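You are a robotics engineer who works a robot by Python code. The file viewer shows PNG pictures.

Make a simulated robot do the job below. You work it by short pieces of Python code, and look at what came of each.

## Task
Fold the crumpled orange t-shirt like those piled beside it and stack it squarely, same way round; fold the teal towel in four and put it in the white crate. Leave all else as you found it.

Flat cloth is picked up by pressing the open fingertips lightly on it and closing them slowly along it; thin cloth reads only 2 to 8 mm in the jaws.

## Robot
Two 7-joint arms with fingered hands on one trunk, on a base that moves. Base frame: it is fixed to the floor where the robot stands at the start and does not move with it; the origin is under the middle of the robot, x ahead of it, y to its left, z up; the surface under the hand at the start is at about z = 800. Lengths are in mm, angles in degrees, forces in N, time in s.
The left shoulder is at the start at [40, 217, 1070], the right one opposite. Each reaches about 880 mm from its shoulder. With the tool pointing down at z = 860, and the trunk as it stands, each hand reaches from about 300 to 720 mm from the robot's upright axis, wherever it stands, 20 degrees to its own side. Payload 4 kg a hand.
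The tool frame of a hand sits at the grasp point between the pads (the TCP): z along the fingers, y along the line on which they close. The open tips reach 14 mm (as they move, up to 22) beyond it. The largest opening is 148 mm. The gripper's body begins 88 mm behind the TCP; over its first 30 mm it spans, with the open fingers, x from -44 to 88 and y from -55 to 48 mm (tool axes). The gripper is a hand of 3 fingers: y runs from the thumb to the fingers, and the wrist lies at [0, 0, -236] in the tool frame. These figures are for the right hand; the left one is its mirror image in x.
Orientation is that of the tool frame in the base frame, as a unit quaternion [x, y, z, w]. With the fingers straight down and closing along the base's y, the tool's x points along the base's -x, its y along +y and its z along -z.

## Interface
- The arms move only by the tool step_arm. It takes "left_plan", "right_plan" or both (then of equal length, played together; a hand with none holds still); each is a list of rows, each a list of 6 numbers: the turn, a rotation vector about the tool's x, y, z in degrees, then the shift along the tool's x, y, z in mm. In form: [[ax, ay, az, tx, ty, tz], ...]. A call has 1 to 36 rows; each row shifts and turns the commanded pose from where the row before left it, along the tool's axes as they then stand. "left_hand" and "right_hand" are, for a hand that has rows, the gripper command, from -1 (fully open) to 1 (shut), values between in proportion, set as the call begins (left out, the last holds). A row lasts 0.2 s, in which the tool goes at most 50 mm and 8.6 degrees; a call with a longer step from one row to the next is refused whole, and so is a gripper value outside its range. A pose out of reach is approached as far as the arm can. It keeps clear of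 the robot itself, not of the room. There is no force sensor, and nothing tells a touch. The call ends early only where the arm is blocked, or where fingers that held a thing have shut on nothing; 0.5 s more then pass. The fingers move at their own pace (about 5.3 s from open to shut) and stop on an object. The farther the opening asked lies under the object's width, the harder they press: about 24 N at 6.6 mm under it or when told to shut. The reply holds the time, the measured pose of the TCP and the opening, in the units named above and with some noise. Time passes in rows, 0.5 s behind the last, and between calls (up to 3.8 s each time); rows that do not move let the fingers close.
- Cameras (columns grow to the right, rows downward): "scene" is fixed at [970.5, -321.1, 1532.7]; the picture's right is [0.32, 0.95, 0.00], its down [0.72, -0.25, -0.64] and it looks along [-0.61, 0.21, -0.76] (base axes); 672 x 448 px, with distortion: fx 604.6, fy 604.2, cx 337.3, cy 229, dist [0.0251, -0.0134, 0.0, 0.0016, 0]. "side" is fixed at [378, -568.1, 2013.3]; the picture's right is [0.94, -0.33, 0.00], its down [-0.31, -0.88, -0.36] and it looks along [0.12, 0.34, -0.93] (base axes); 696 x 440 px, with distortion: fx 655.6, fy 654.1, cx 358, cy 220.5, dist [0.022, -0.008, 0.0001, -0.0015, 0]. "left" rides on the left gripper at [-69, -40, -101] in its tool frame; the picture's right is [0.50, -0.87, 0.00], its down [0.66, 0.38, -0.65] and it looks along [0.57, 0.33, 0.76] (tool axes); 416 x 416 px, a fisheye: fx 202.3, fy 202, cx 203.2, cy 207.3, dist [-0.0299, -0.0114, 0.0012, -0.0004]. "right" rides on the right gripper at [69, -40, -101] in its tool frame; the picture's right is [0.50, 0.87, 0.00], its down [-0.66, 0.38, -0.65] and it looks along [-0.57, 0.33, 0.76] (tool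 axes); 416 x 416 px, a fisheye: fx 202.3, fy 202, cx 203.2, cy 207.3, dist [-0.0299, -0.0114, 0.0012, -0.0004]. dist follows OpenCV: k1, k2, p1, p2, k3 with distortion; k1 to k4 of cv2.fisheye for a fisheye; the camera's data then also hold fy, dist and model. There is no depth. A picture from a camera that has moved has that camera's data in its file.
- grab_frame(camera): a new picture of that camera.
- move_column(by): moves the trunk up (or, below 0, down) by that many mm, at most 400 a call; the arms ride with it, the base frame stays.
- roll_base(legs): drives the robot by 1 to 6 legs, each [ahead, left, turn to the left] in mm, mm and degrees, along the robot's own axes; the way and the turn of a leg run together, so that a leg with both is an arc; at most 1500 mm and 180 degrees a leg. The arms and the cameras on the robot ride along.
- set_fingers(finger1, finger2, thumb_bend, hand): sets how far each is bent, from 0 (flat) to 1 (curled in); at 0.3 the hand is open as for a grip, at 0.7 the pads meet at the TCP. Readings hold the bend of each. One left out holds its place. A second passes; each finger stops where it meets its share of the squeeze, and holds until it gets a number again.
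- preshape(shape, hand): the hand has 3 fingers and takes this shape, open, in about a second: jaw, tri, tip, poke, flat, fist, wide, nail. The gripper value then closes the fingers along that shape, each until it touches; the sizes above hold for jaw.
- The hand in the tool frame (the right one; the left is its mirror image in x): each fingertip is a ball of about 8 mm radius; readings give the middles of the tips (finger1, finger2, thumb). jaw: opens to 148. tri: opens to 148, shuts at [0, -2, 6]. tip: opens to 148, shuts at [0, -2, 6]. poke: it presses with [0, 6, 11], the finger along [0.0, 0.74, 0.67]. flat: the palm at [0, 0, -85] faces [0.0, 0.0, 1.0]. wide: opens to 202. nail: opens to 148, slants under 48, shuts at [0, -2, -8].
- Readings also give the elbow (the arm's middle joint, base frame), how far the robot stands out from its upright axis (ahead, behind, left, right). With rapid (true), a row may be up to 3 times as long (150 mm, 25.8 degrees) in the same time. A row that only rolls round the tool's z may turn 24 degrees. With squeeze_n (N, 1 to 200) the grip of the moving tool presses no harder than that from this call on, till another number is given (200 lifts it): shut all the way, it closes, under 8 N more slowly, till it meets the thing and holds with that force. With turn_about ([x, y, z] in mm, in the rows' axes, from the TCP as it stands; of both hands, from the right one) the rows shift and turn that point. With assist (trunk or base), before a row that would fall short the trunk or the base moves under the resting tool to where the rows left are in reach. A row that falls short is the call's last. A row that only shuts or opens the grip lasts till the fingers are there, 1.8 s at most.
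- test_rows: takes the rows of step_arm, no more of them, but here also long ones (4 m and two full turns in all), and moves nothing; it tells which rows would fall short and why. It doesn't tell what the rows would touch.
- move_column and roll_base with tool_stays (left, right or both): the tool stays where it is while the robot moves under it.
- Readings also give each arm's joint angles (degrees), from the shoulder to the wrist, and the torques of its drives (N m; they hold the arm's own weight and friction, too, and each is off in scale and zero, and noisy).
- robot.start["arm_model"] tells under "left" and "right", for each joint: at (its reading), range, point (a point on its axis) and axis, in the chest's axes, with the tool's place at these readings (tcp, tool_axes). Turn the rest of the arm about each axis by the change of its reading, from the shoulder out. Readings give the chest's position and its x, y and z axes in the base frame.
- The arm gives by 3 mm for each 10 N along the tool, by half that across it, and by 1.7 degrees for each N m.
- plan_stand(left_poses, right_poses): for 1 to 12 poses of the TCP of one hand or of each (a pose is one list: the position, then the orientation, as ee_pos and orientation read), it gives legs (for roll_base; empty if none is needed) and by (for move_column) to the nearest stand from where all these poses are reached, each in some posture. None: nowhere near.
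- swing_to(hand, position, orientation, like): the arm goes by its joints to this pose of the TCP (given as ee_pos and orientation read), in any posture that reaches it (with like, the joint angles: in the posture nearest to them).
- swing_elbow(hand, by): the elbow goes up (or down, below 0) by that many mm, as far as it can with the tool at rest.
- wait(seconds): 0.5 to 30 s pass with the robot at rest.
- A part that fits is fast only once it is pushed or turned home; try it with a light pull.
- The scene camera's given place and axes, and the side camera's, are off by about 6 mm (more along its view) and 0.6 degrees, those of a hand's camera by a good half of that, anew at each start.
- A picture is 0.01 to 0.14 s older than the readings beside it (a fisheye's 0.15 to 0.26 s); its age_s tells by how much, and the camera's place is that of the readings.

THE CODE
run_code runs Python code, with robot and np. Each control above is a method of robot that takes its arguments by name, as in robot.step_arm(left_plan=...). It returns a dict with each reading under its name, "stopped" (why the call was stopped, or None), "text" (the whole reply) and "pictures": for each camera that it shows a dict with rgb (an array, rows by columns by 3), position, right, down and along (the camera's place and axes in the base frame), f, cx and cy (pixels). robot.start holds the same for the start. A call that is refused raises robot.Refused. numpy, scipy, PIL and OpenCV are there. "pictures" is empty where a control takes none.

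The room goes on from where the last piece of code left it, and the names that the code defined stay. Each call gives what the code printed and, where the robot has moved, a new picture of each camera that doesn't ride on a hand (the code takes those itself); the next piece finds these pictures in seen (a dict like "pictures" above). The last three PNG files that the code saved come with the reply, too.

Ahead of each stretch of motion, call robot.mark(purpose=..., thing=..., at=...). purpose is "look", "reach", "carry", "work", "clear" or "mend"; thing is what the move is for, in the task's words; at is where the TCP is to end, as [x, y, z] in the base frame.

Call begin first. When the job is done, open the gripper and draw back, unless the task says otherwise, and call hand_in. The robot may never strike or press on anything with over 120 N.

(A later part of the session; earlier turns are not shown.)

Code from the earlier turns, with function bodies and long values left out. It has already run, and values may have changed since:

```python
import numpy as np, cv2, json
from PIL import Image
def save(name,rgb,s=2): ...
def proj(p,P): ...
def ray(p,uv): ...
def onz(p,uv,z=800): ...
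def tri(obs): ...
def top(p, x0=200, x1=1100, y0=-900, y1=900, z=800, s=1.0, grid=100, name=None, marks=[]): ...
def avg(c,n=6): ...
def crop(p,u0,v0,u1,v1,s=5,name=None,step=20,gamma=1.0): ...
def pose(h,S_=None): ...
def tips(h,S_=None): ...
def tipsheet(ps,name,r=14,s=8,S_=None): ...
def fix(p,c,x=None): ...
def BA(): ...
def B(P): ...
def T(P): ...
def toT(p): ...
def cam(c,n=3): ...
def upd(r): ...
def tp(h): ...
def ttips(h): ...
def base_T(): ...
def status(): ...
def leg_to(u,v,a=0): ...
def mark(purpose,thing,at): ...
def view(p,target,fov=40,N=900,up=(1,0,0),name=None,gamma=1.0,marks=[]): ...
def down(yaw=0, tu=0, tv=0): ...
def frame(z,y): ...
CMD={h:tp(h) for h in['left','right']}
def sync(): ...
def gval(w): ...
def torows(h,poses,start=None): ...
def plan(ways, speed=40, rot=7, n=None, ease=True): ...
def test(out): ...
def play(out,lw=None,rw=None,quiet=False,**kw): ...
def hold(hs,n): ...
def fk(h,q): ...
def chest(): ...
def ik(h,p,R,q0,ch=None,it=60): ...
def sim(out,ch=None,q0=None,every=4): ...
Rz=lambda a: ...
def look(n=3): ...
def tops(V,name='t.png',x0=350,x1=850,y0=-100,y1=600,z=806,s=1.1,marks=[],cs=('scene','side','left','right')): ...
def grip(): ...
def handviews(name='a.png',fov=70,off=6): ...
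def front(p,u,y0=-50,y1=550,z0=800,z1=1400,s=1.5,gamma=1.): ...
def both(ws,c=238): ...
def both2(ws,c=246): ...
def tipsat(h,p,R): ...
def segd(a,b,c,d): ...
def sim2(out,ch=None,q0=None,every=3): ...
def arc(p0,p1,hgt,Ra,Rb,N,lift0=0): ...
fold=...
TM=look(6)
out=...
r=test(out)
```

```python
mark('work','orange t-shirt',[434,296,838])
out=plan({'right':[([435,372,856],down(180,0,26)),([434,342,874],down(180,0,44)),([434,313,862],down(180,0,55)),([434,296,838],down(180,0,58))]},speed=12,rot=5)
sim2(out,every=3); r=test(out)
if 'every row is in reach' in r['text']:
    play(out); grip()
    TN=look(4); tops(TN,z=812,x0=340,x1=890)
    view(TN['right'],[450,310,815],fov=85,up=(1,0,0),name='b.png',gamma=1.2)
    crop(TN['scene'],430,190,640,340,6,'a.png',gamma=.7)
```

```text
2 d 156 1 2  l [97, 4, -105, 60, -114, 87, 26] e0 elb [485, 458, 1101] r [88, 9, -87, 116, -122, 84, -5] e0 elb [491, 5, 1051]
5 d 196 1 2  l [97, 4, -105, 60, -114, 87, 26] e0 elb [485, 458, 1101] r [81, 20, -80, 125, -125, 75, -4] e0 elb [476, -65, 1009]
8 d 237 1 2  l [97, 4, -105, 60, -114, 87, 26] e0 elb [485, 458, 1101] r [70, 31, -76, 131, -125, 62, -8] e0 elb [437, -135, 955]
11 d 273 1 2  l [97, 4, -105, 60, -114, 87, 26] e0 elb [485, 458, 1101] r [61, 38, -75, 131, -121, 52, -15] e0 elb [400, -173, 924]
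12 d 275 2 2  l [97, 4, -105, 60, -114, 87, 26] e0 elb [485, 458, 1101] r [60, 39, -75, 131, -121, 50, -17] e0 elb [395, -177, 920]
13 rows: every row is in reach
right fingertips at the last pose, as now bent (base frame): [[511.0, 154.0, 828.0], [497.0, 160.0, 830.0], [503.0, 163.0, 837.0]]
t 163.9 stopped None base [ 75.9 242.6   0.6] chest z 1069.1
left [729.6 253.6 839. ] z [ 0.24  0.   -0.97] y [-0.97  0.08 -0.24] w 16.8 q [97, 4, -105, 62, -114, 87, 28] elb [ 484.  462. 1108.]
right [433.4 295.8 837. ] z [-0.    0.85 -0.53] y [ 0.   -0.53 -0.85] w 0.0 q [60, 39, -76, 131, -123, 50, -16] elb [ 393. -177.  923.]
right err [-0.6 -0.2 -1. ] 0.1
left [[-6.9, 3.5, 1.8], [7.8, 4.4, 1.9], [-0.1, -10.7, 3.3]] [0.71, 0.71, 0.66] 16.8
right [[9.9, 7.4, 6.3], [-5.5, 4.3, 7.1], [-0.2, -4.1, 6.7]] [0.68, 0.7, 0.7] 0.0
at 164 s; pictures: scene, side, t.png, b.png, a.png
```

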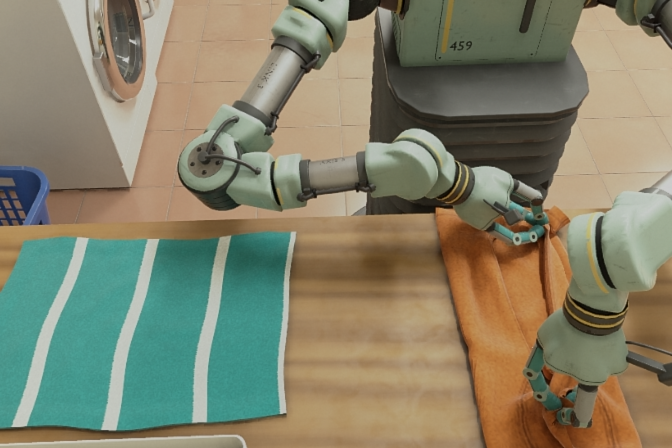

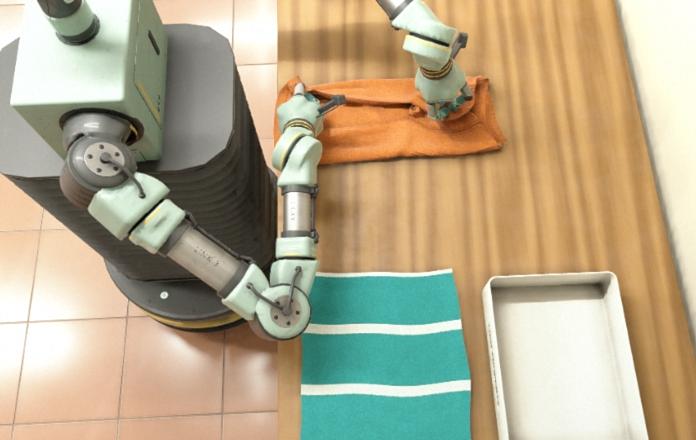

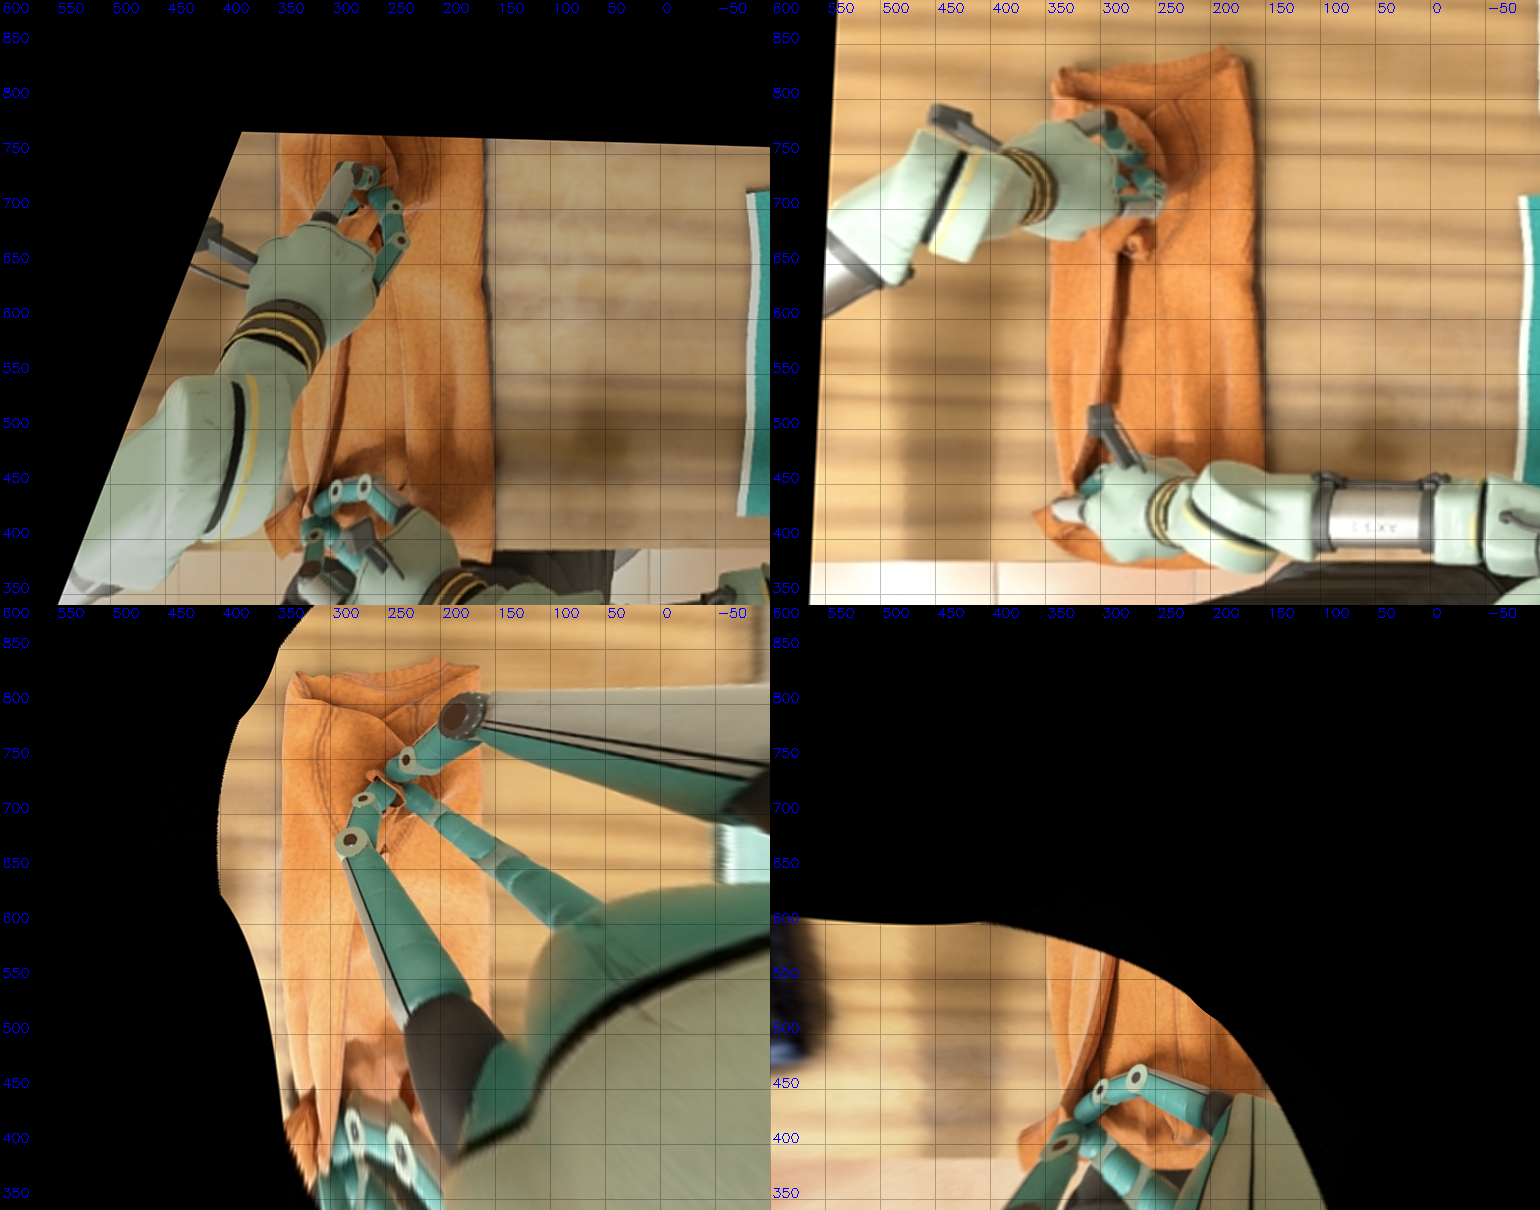

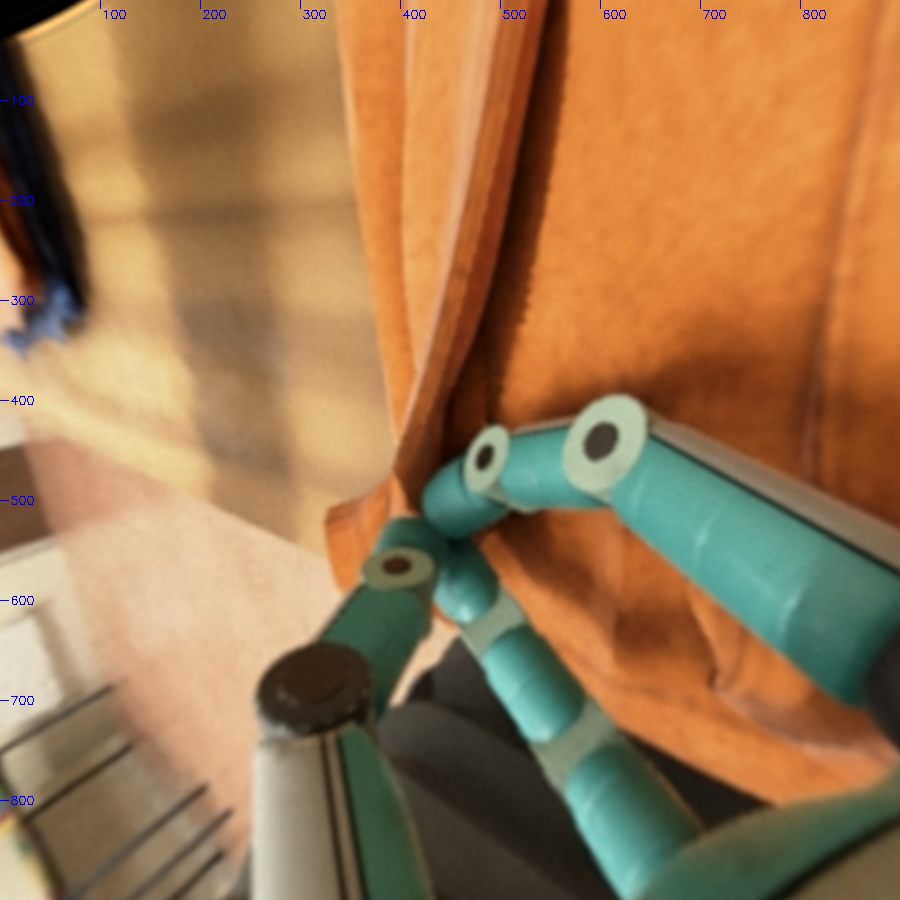

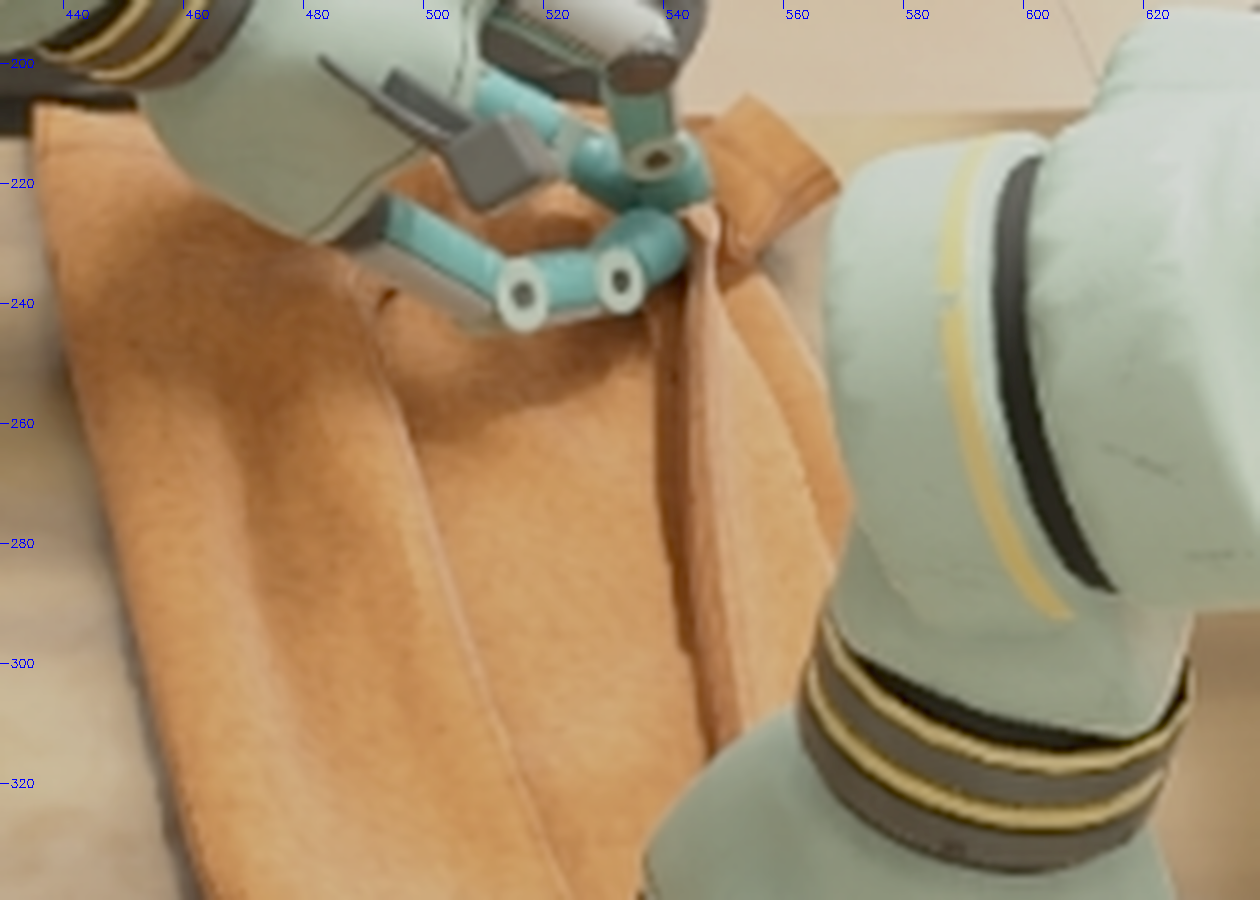

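```python
mark('mend','orange t-shirt',[446,392,824])
out=plan({'right':[([438,340,848],down(180,0,34)),([446,392,824],down(180,0,10))]},speed=22)
r=test(out); play(out,quiet=True)
pr,Rr_=CMD['right']
o=plan({'right':[(pr+[-2,-4,32],down(185,0,10)),([425,388,872],down(215,0,8))]},speed=22)
out={'right':[(pr,Rr_)]*3+o['right']}
sim2(out,every=3); r=test(out)
if 'every row is in reach' in r['text']:
    play(out,rw=30)
    TN=look(4); tops(TN,z=808,x0=340,x1=890)
    top(TN['right'],340,540,250,450,z=808,s=4,grid=20,name='b.png')
```

```text
8 rows: every row is in reach
right fingertips at the last pose, as now bent (base frame): [[548.0, 235.0, 816.0], [535.0, 242.0, 816.0], [542.0, 248.0, 817.0]]
2 d 108 1 1  l [97, 4, -105, 60, -114, 87, 26] e0 elb [485, 458, 1104] r [91, -2, -93, 102, -120, 92, -12] e0 elb [489, 75, 1072]
5 d 105 1 2  l [97, 4, -105, 60, -114, 87, 26] e0 elb [485, 458, 1104] r [96, -2, -91, 103, -115, 93, -24] e0 elb [487, 73, 1105]
8 d 102 0 2  l [97, 4, -105, 60, -114, 87, 26] e0 elb [485, 458, 1104] r [99, -3, -92, 104, -112, 92, -41] e0 elb [484, 81, 1124]
9 d 101 0 2  l [97, 4, -105, 60, -114, 87, 26] e0 elb [485, 458, 1104] r [99, -3, -92, 105, -112, 92, -44] e0 elb [483, 83, 1127]
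10 rows: every row is in reach
right fingertips at the last pose, as now bent (base frame): [[531.0, 243.0, 865.0], [516.0, 242.0, 863.0], [518.0, 251.0, 865.0]]
t 170.4 stopped None base [ 75.9 242.6   0.6] chest z 1069.1
left [729.6 254.8 839. ] z [ 0.24 -0.   -0.97] y [-0.97  0.08 -0.24] w 16.8 q [97, 4, -105, 62, -114, 87, 28] elb [ 485.  462. 1108.]
right [424.1 388.2 871. ] z [-0.    0.14 -0.99] y [ 0.58 -0.81 -0.11] w 29.9 q [100, -4, -93, 105, -112, 92, -43] elb [ 481.   84. 1130.]
right err [-0.9  0.2 -1. ] 0.2
at 170 s; pictures: scene, side, t.png, b.png
```

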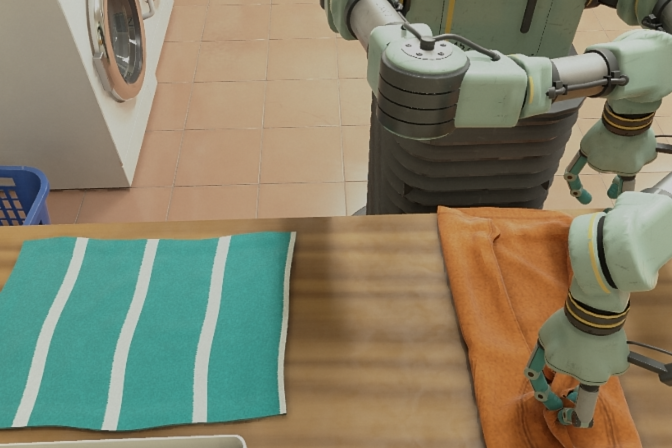

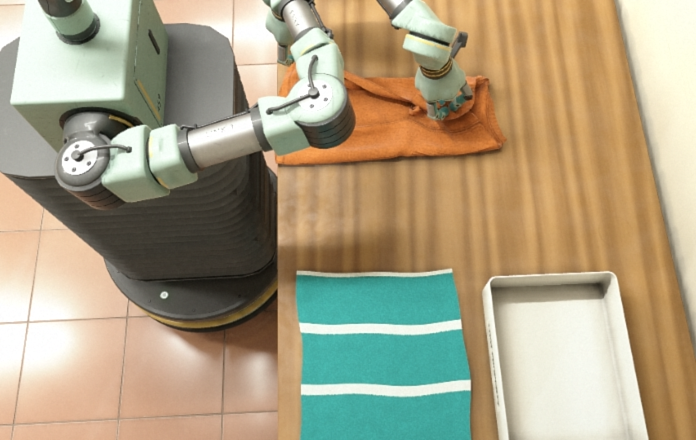

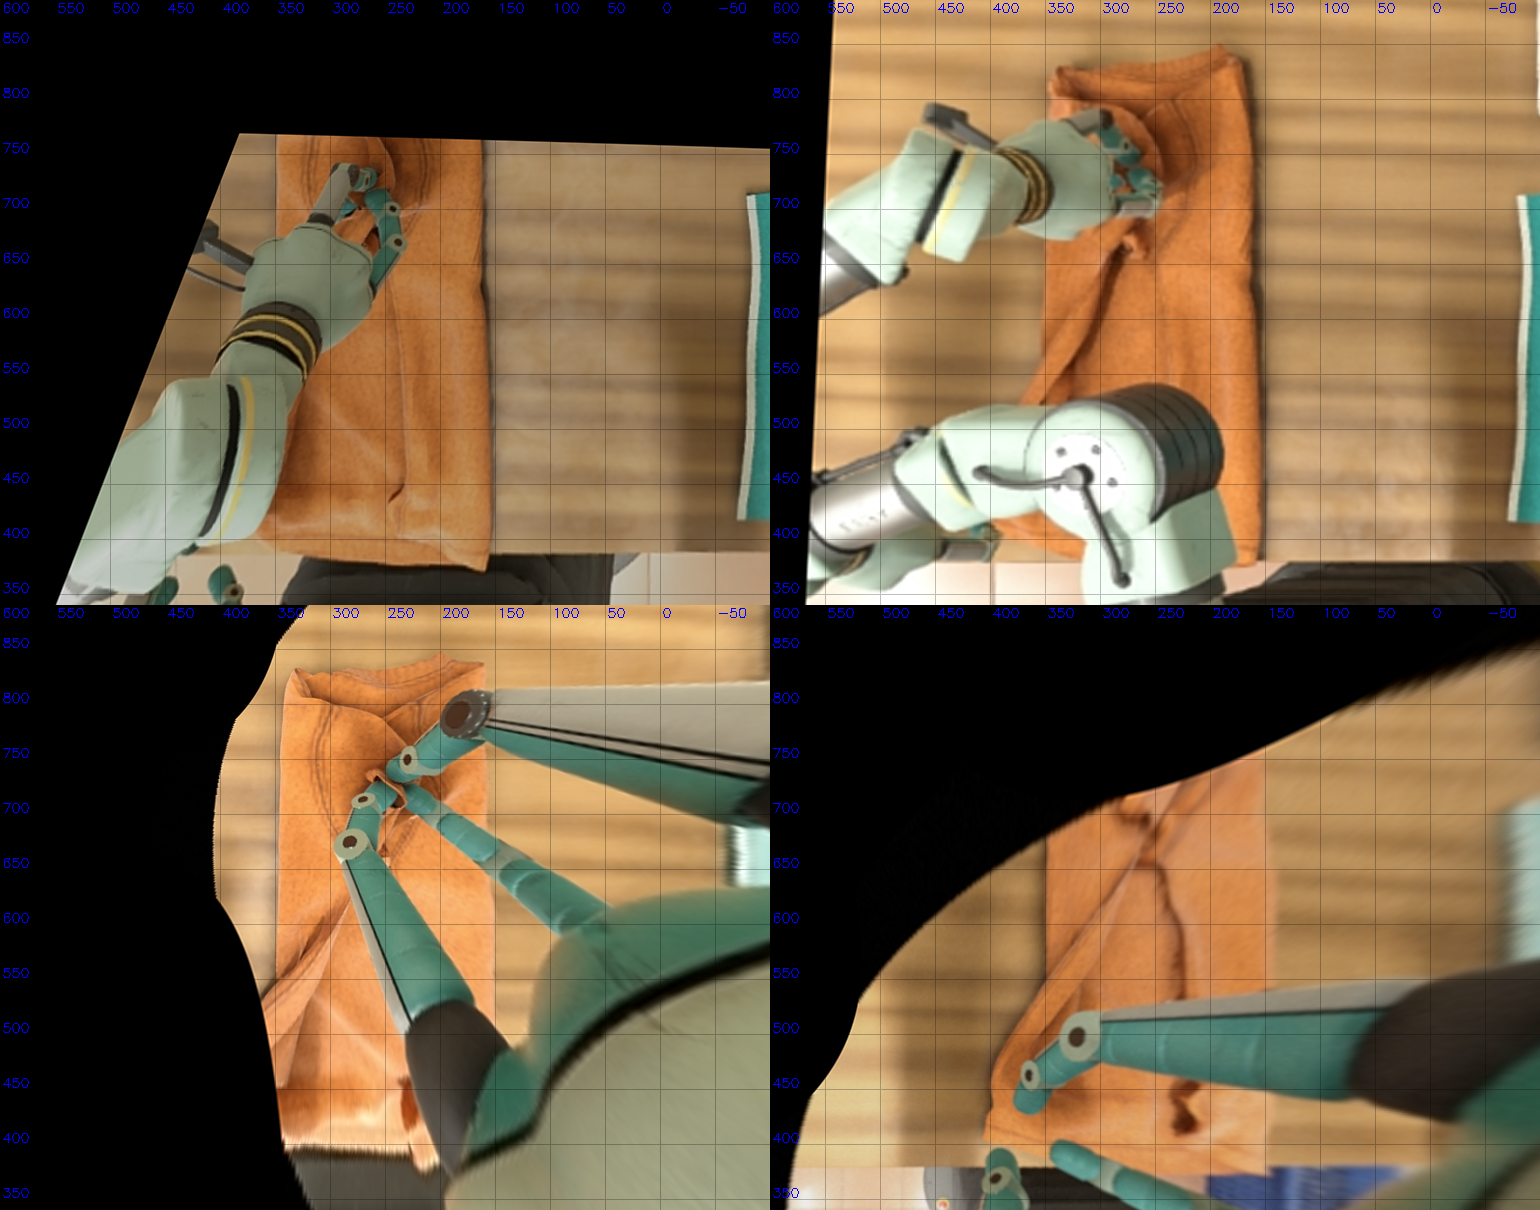

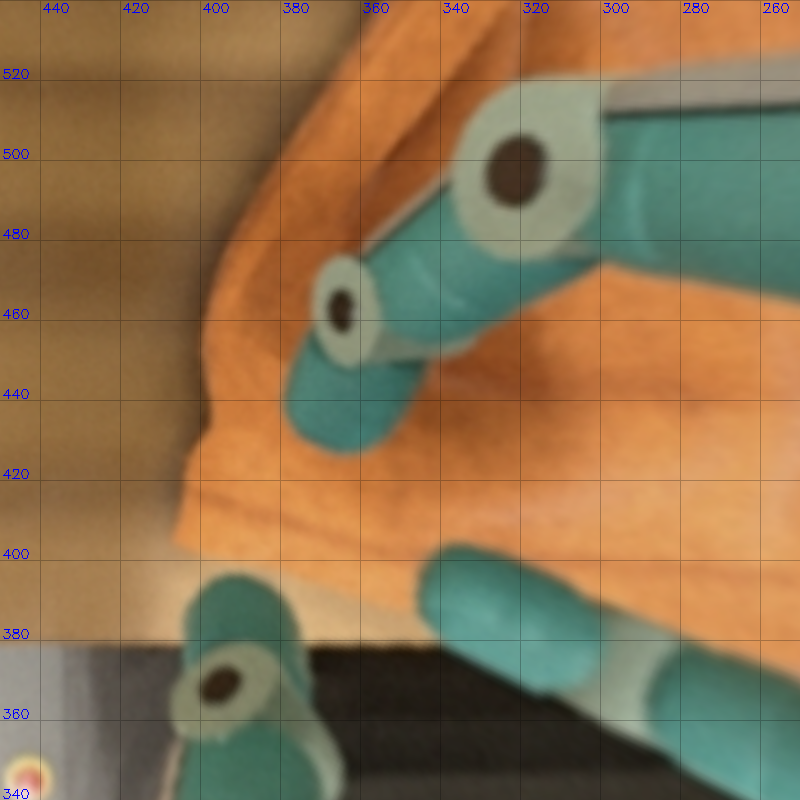

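```python
pl,Rl=CMD['left']
GR=np.array([415.5,390.5,815.]); RR_=down(210,0,2)
mark('clear','orange t-shirt',[600,500,935])
o=plan({'left':[(pl+[-8,0,42],Rl),([680,380,925],down(92,8,-4)),([600,500,935],down(100,0,-5))]},speed=36)
out={'left':[(pl,Rl)]*3+o['left']}
play(out,lw=32,quiet=True)
mark('reach','orange t-shirt',GR)
play(plan({'right':[(GR+[1,0,22],RR_),(GR,RR_)]},speed=20))
play(hold(['right'],2),rw=0); grip(); handviews('a.png',fov=80)
TO=look(4); tops(TO,z=812,x0=340,x1=890)
```

```text
t 176.5 stopped None base [ 75.9 242.6   0.6] chest z 1069.2
left [599.9 500.2 936.4] z [ 0.   -0.08 -1.  ] y [-0.98 -0.18  0.01] w 31.1 q [112, 45, -106, 93, -104, 104, 24] elb [ 380.  697. 1169.]
right [414.3 390.6 816.4] z [-0.    0.03 -1.  ] y [ 0.5  -0.86 -0.03] w 30.1 q [96, -9, -99, 102, -114, 92, -37] elb [ 478.  115. 1105.]
right err [-1.2  0.1  1.4] 0.3
t 178.7 stopped None base [ 75.9 242.7   0.6] chest z 1069.1
left [599.9 500.6 936.1] z [ 0.   -0.08 -1.  ] y [-0.98 -0.18  0.01] w 31.1 q [112, 45, -106, 93, -104, 104, 24] elb [ 380.  697. 1168.]
right [414.2 391.1 816.4] z [ 0.    0.03 -1.  ] y [ 0.5  -0.86 -0.03] w 0.0 q [96, -9, -99, 102, -114, 92, -37] elb [ 478.  116. 1105.]
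right err [-1.3  0.6  1.4] 0.3
left [[-21.1, 12.7, 5.9], [21.3, 11.9, 5.1], [0.3, -24.2, 6.5]] [0.61, 0.61, 0.62] 31.1
right [[7.8, 5.5, 5.7], [-8.5, 6.5, 5.7], [0.7, -5.6, 7.7]] [0.7, 0.69, 0.7] 0.0
at 179 s; pictures: scene, side, a.png, t.png
```

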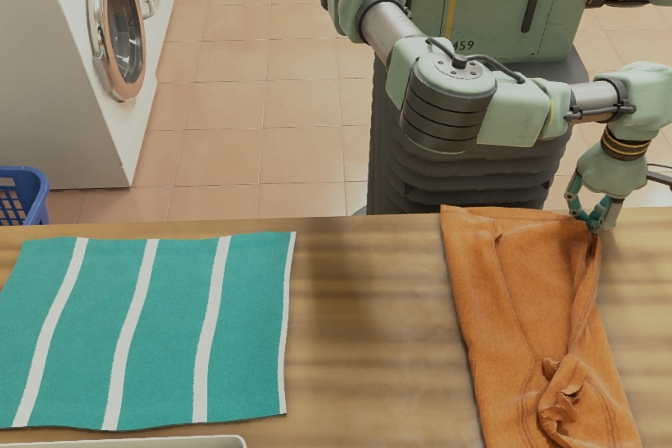

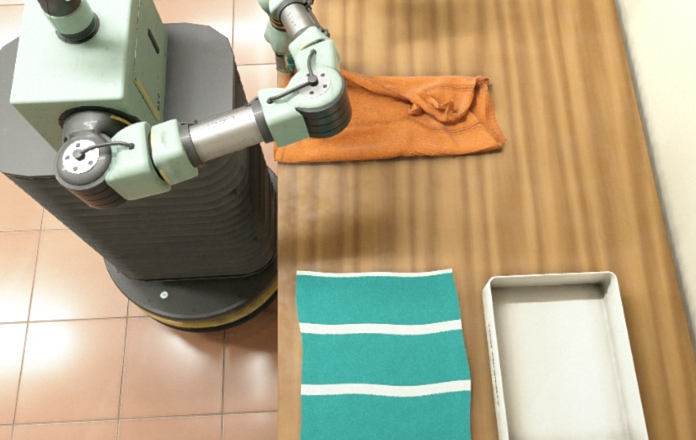

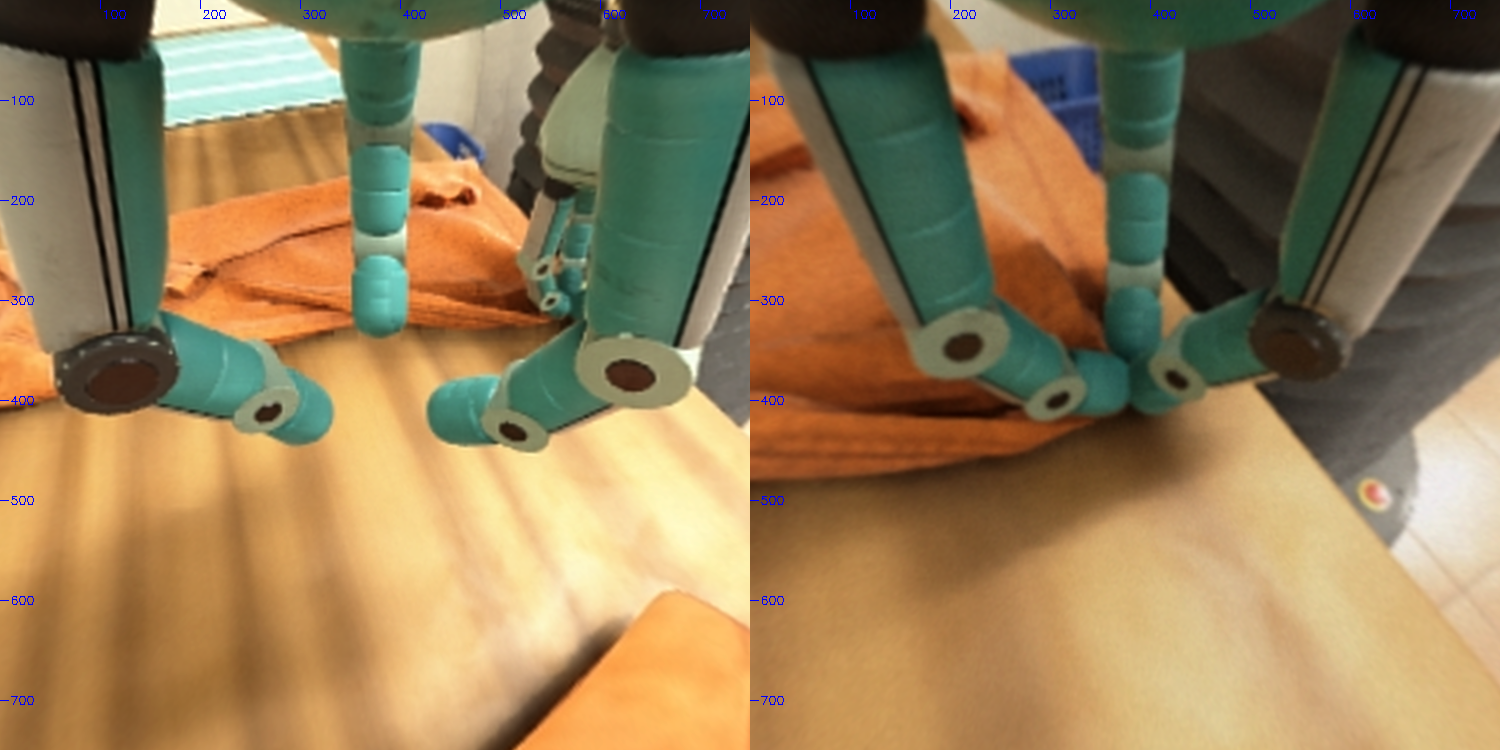

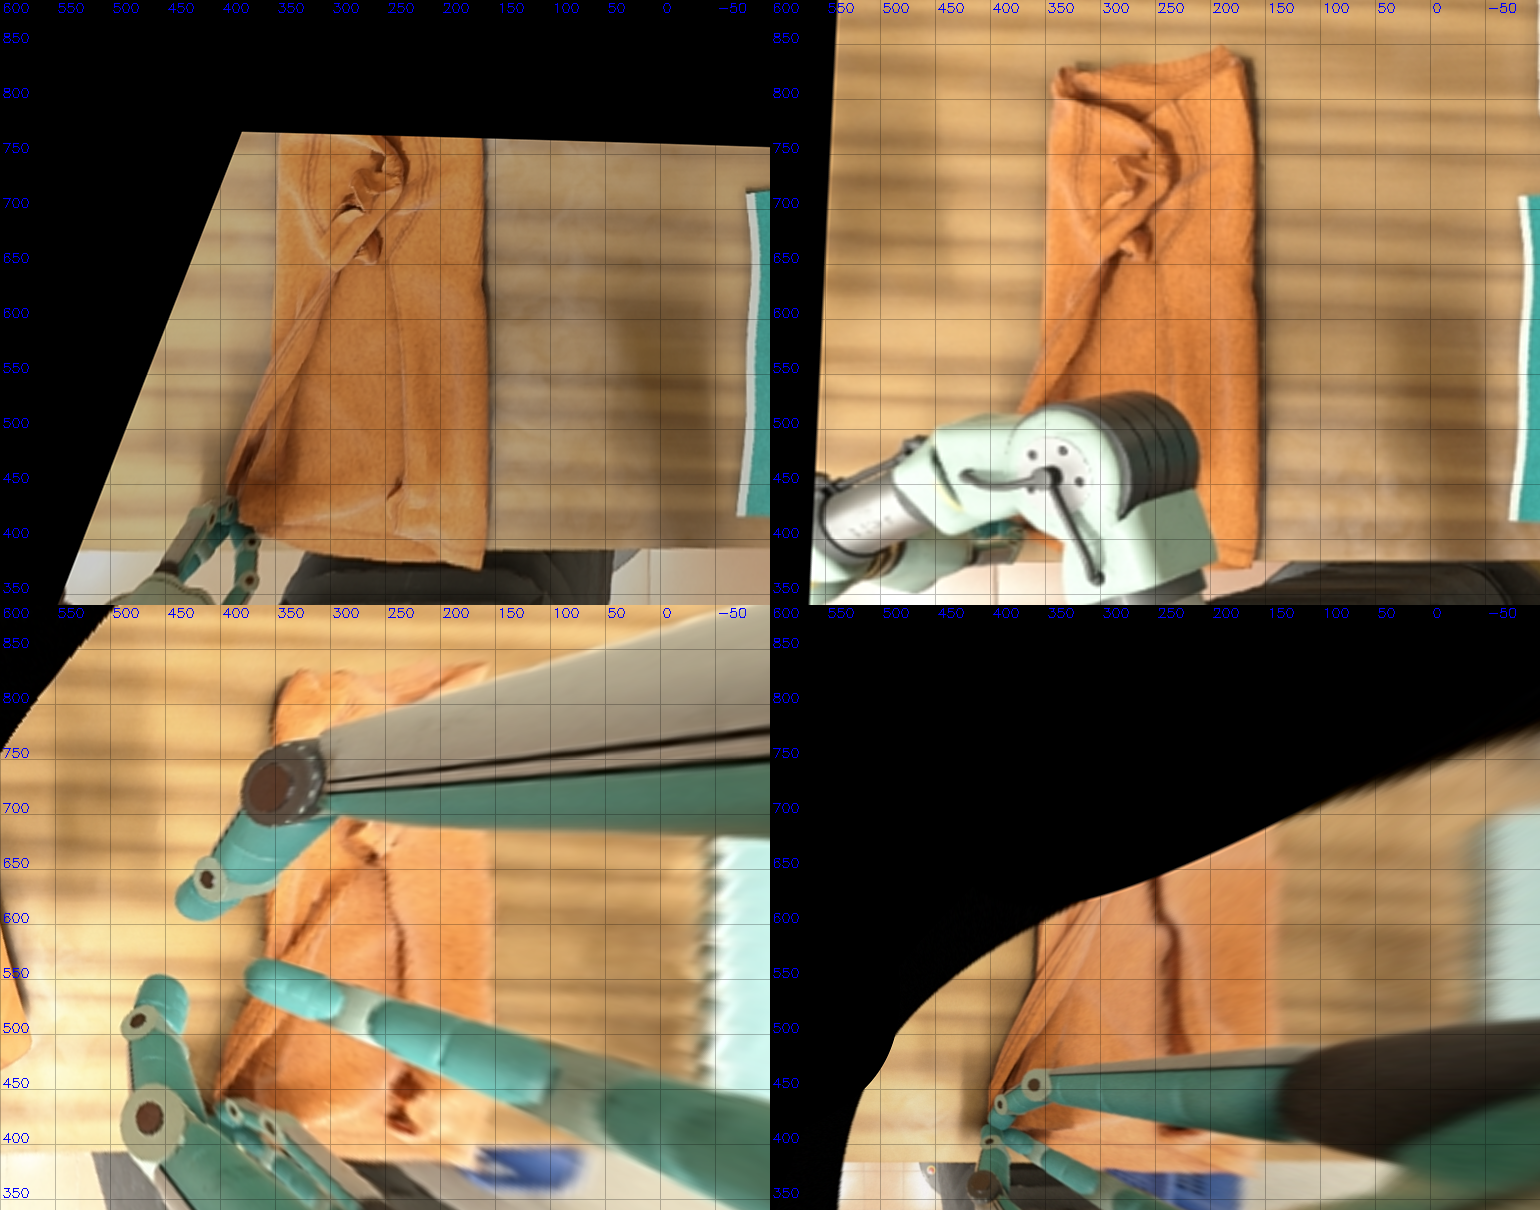

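```python
mark('work','orange t-shirt',[404,296,834])
out=plan({'right':[([413,380,842],down(208,0,15)),([409,345,864],down(205,0,34)),([405,313,854],down(202,0,47)),([404,296,834],down(200,0,52))]},speed=12,rot=5)
sim2(out,every=3); r=test(out)
if 'every row is in reach' in r['text']:
    play(out); grip()
    TN=look(4); tops(TN,z=812,x0=340,x1=890)
    view(TN['right'],[430,310,815],fov=85,up=(1,0,0),name='b.png',gamma=1.2)
    crop(TN['scene'],430,190,660,448,4,'a.png',gamma=.7)
```

```text
2 d 232 2 2  l [112, 44, -106, 92, -104, 104, 22] e0 elb [383, 697, 1166] r [94, 1, -94, 112, -118, 86, -30] e0 elb [489, 57, 1092]
5 d 248 2 2  l [112, 44, -106, 92, -104, 104, 22] e0 elb [383, 697, 1166] r [88, 13, -88, 125, -124, 78, -24] e0 elb [487, -22, 1060]
8 d 271 2 2  l [112, 44, -106, 92, -104, 104, 22] e0 elb [383, 697, 1166] r [78, 26, -85, 134, -129, 68, -21] e0 elb [460, -104, 1005]
11 d 296 2 2  l [112, 44, -106, 92, -104, 104, 22] e0 elb [383, 697, 1166] r [68, 36, -83, 137, -131, 56, -24] e0 elb [417, -161, 957]
12 d 300 2 2  l [112, 44, -106, 92, -104, 104, 22] e0 elb [383, 697, 1166] r [66, 37, -83, 136, -131, 54, -24] e0 elb [410, -168, 951]
13 rows: every row is in reach
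right fingertips at the last pose, as now bent (base frame): [[482.0, 164.0, 828.0], [467.0, 165.0, 823.0], [473.0, 172.0, 833.0]]
t 181.8 stopped None base [ 75.9 242.6   0.6] chest z 1069.1
left [600.  500.2 936.2] z [ 0.   -0.08 -1.  ] y [-0.98 -0.18  0.01] w 31.1 q [112, 45, -106, 93, -104, 104, 23] elb [ 379.  697. 1168.]
right [403.2 295.5 833.7] z [-0.01  0.79 -0.62] y [ 0.34 -0.58 -0.74] w 0.0 q [66, 37, -83, 137, -132, 55, -24] elb [ 412. -167.  949.]
right err [-0.8 -0.5 -0.3] 0.5
left [[-21.1, 12.7, 5.9], [21.3, 11.9, 5.1], [0.3, -24.2, 6.5]] [0.61, 0.61, 0.62] 31.1
right [[6.9, 5.2, 4.4], [-8.0, 4.6, 6.1], [0.2, -4.5, 5.9]] [0.7, 0.69, 0.7] 0.0
at 182 s; pictures: scene, side, t.png, b.png, a.png
```

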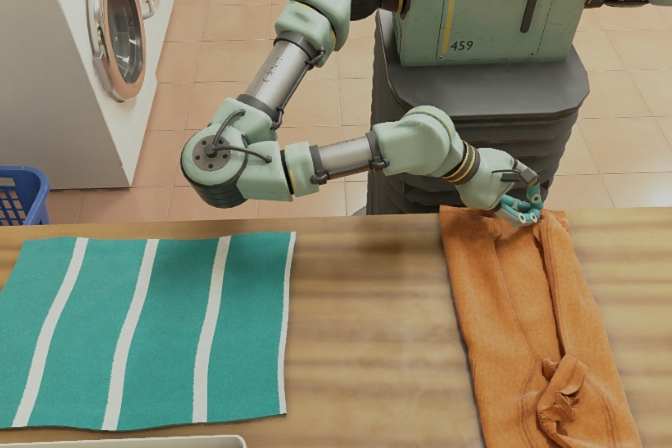

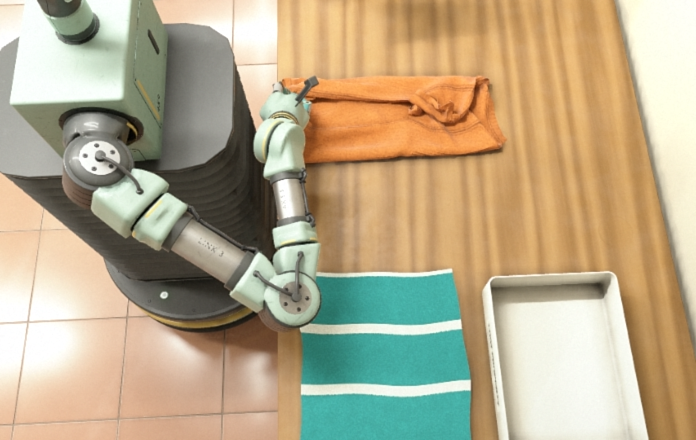

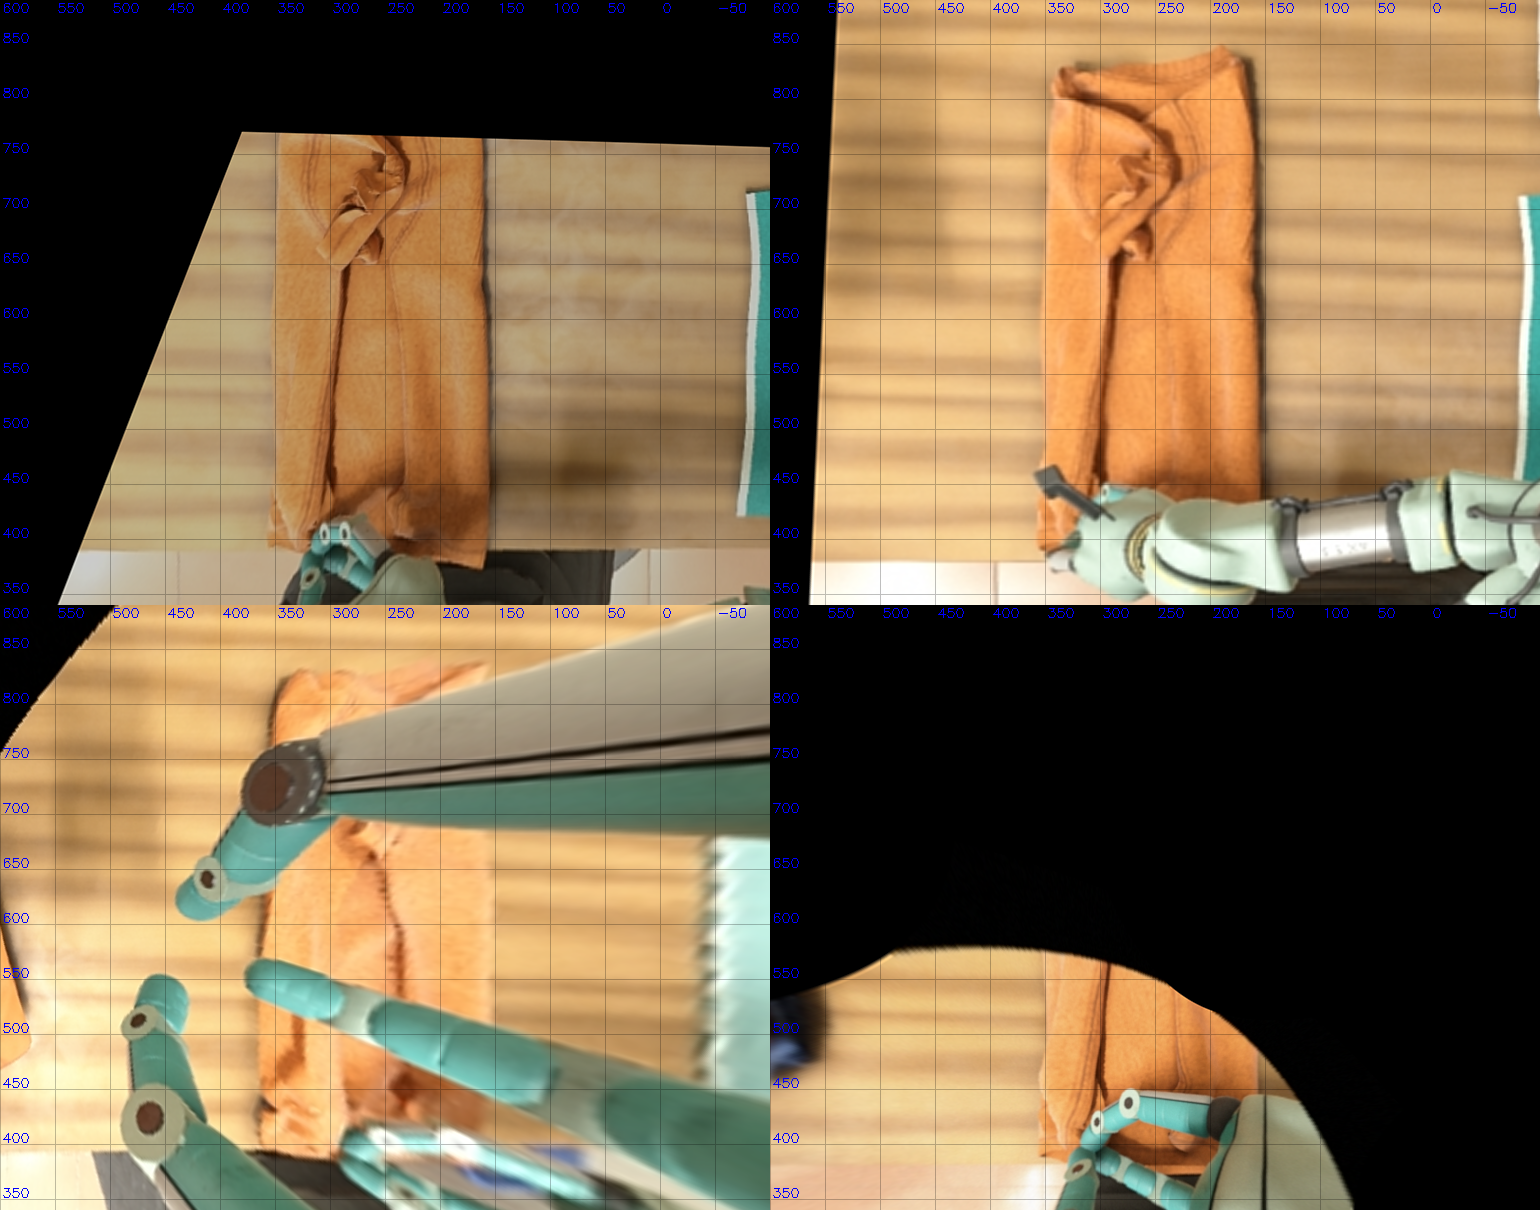

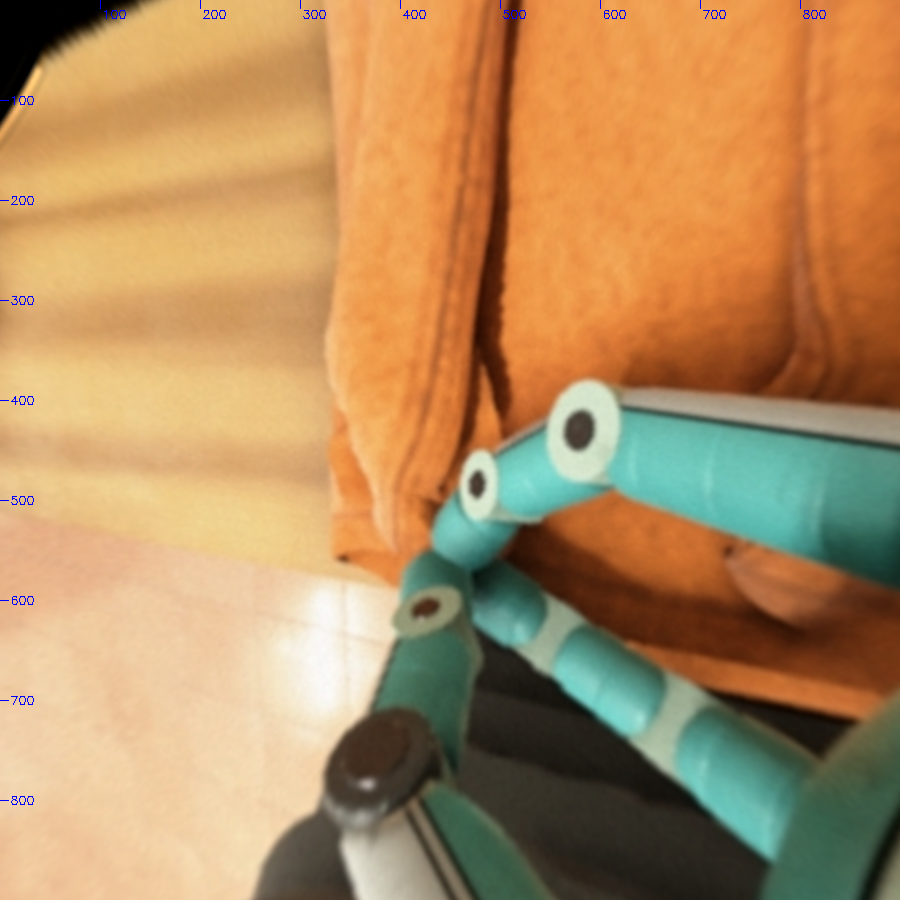

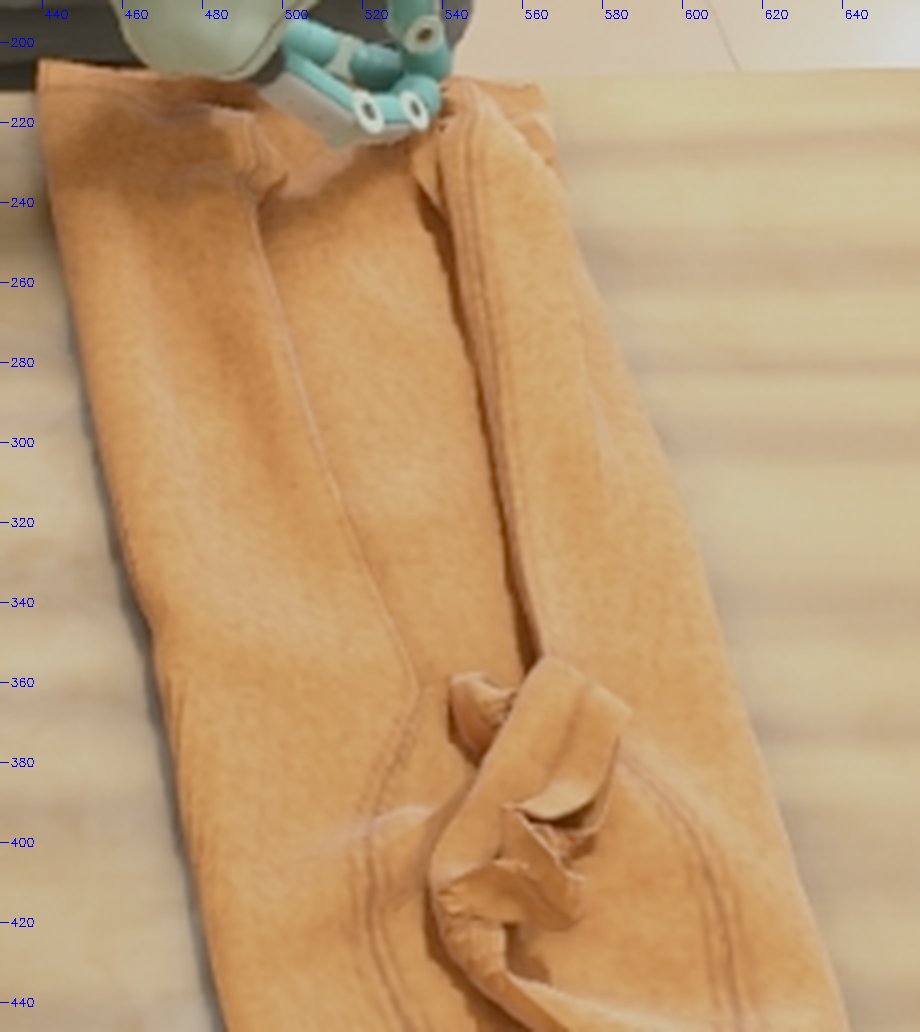

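```python
TN=look(8); sc,sd=TN['scene'],TN['side']
crop(sc,520,345,620,448,9,'a.png',gamma=.7)
crop(sd,400,70,500,135,11,'b.png')
Image.fromarray(np.hstack([top(TN[c],630,810,200,360,z=832,s=4,grid=20) for c in('scene','side')])).save('c.png')
```

```text
at 182 s; pictures: a.png, b.png, c.png
```

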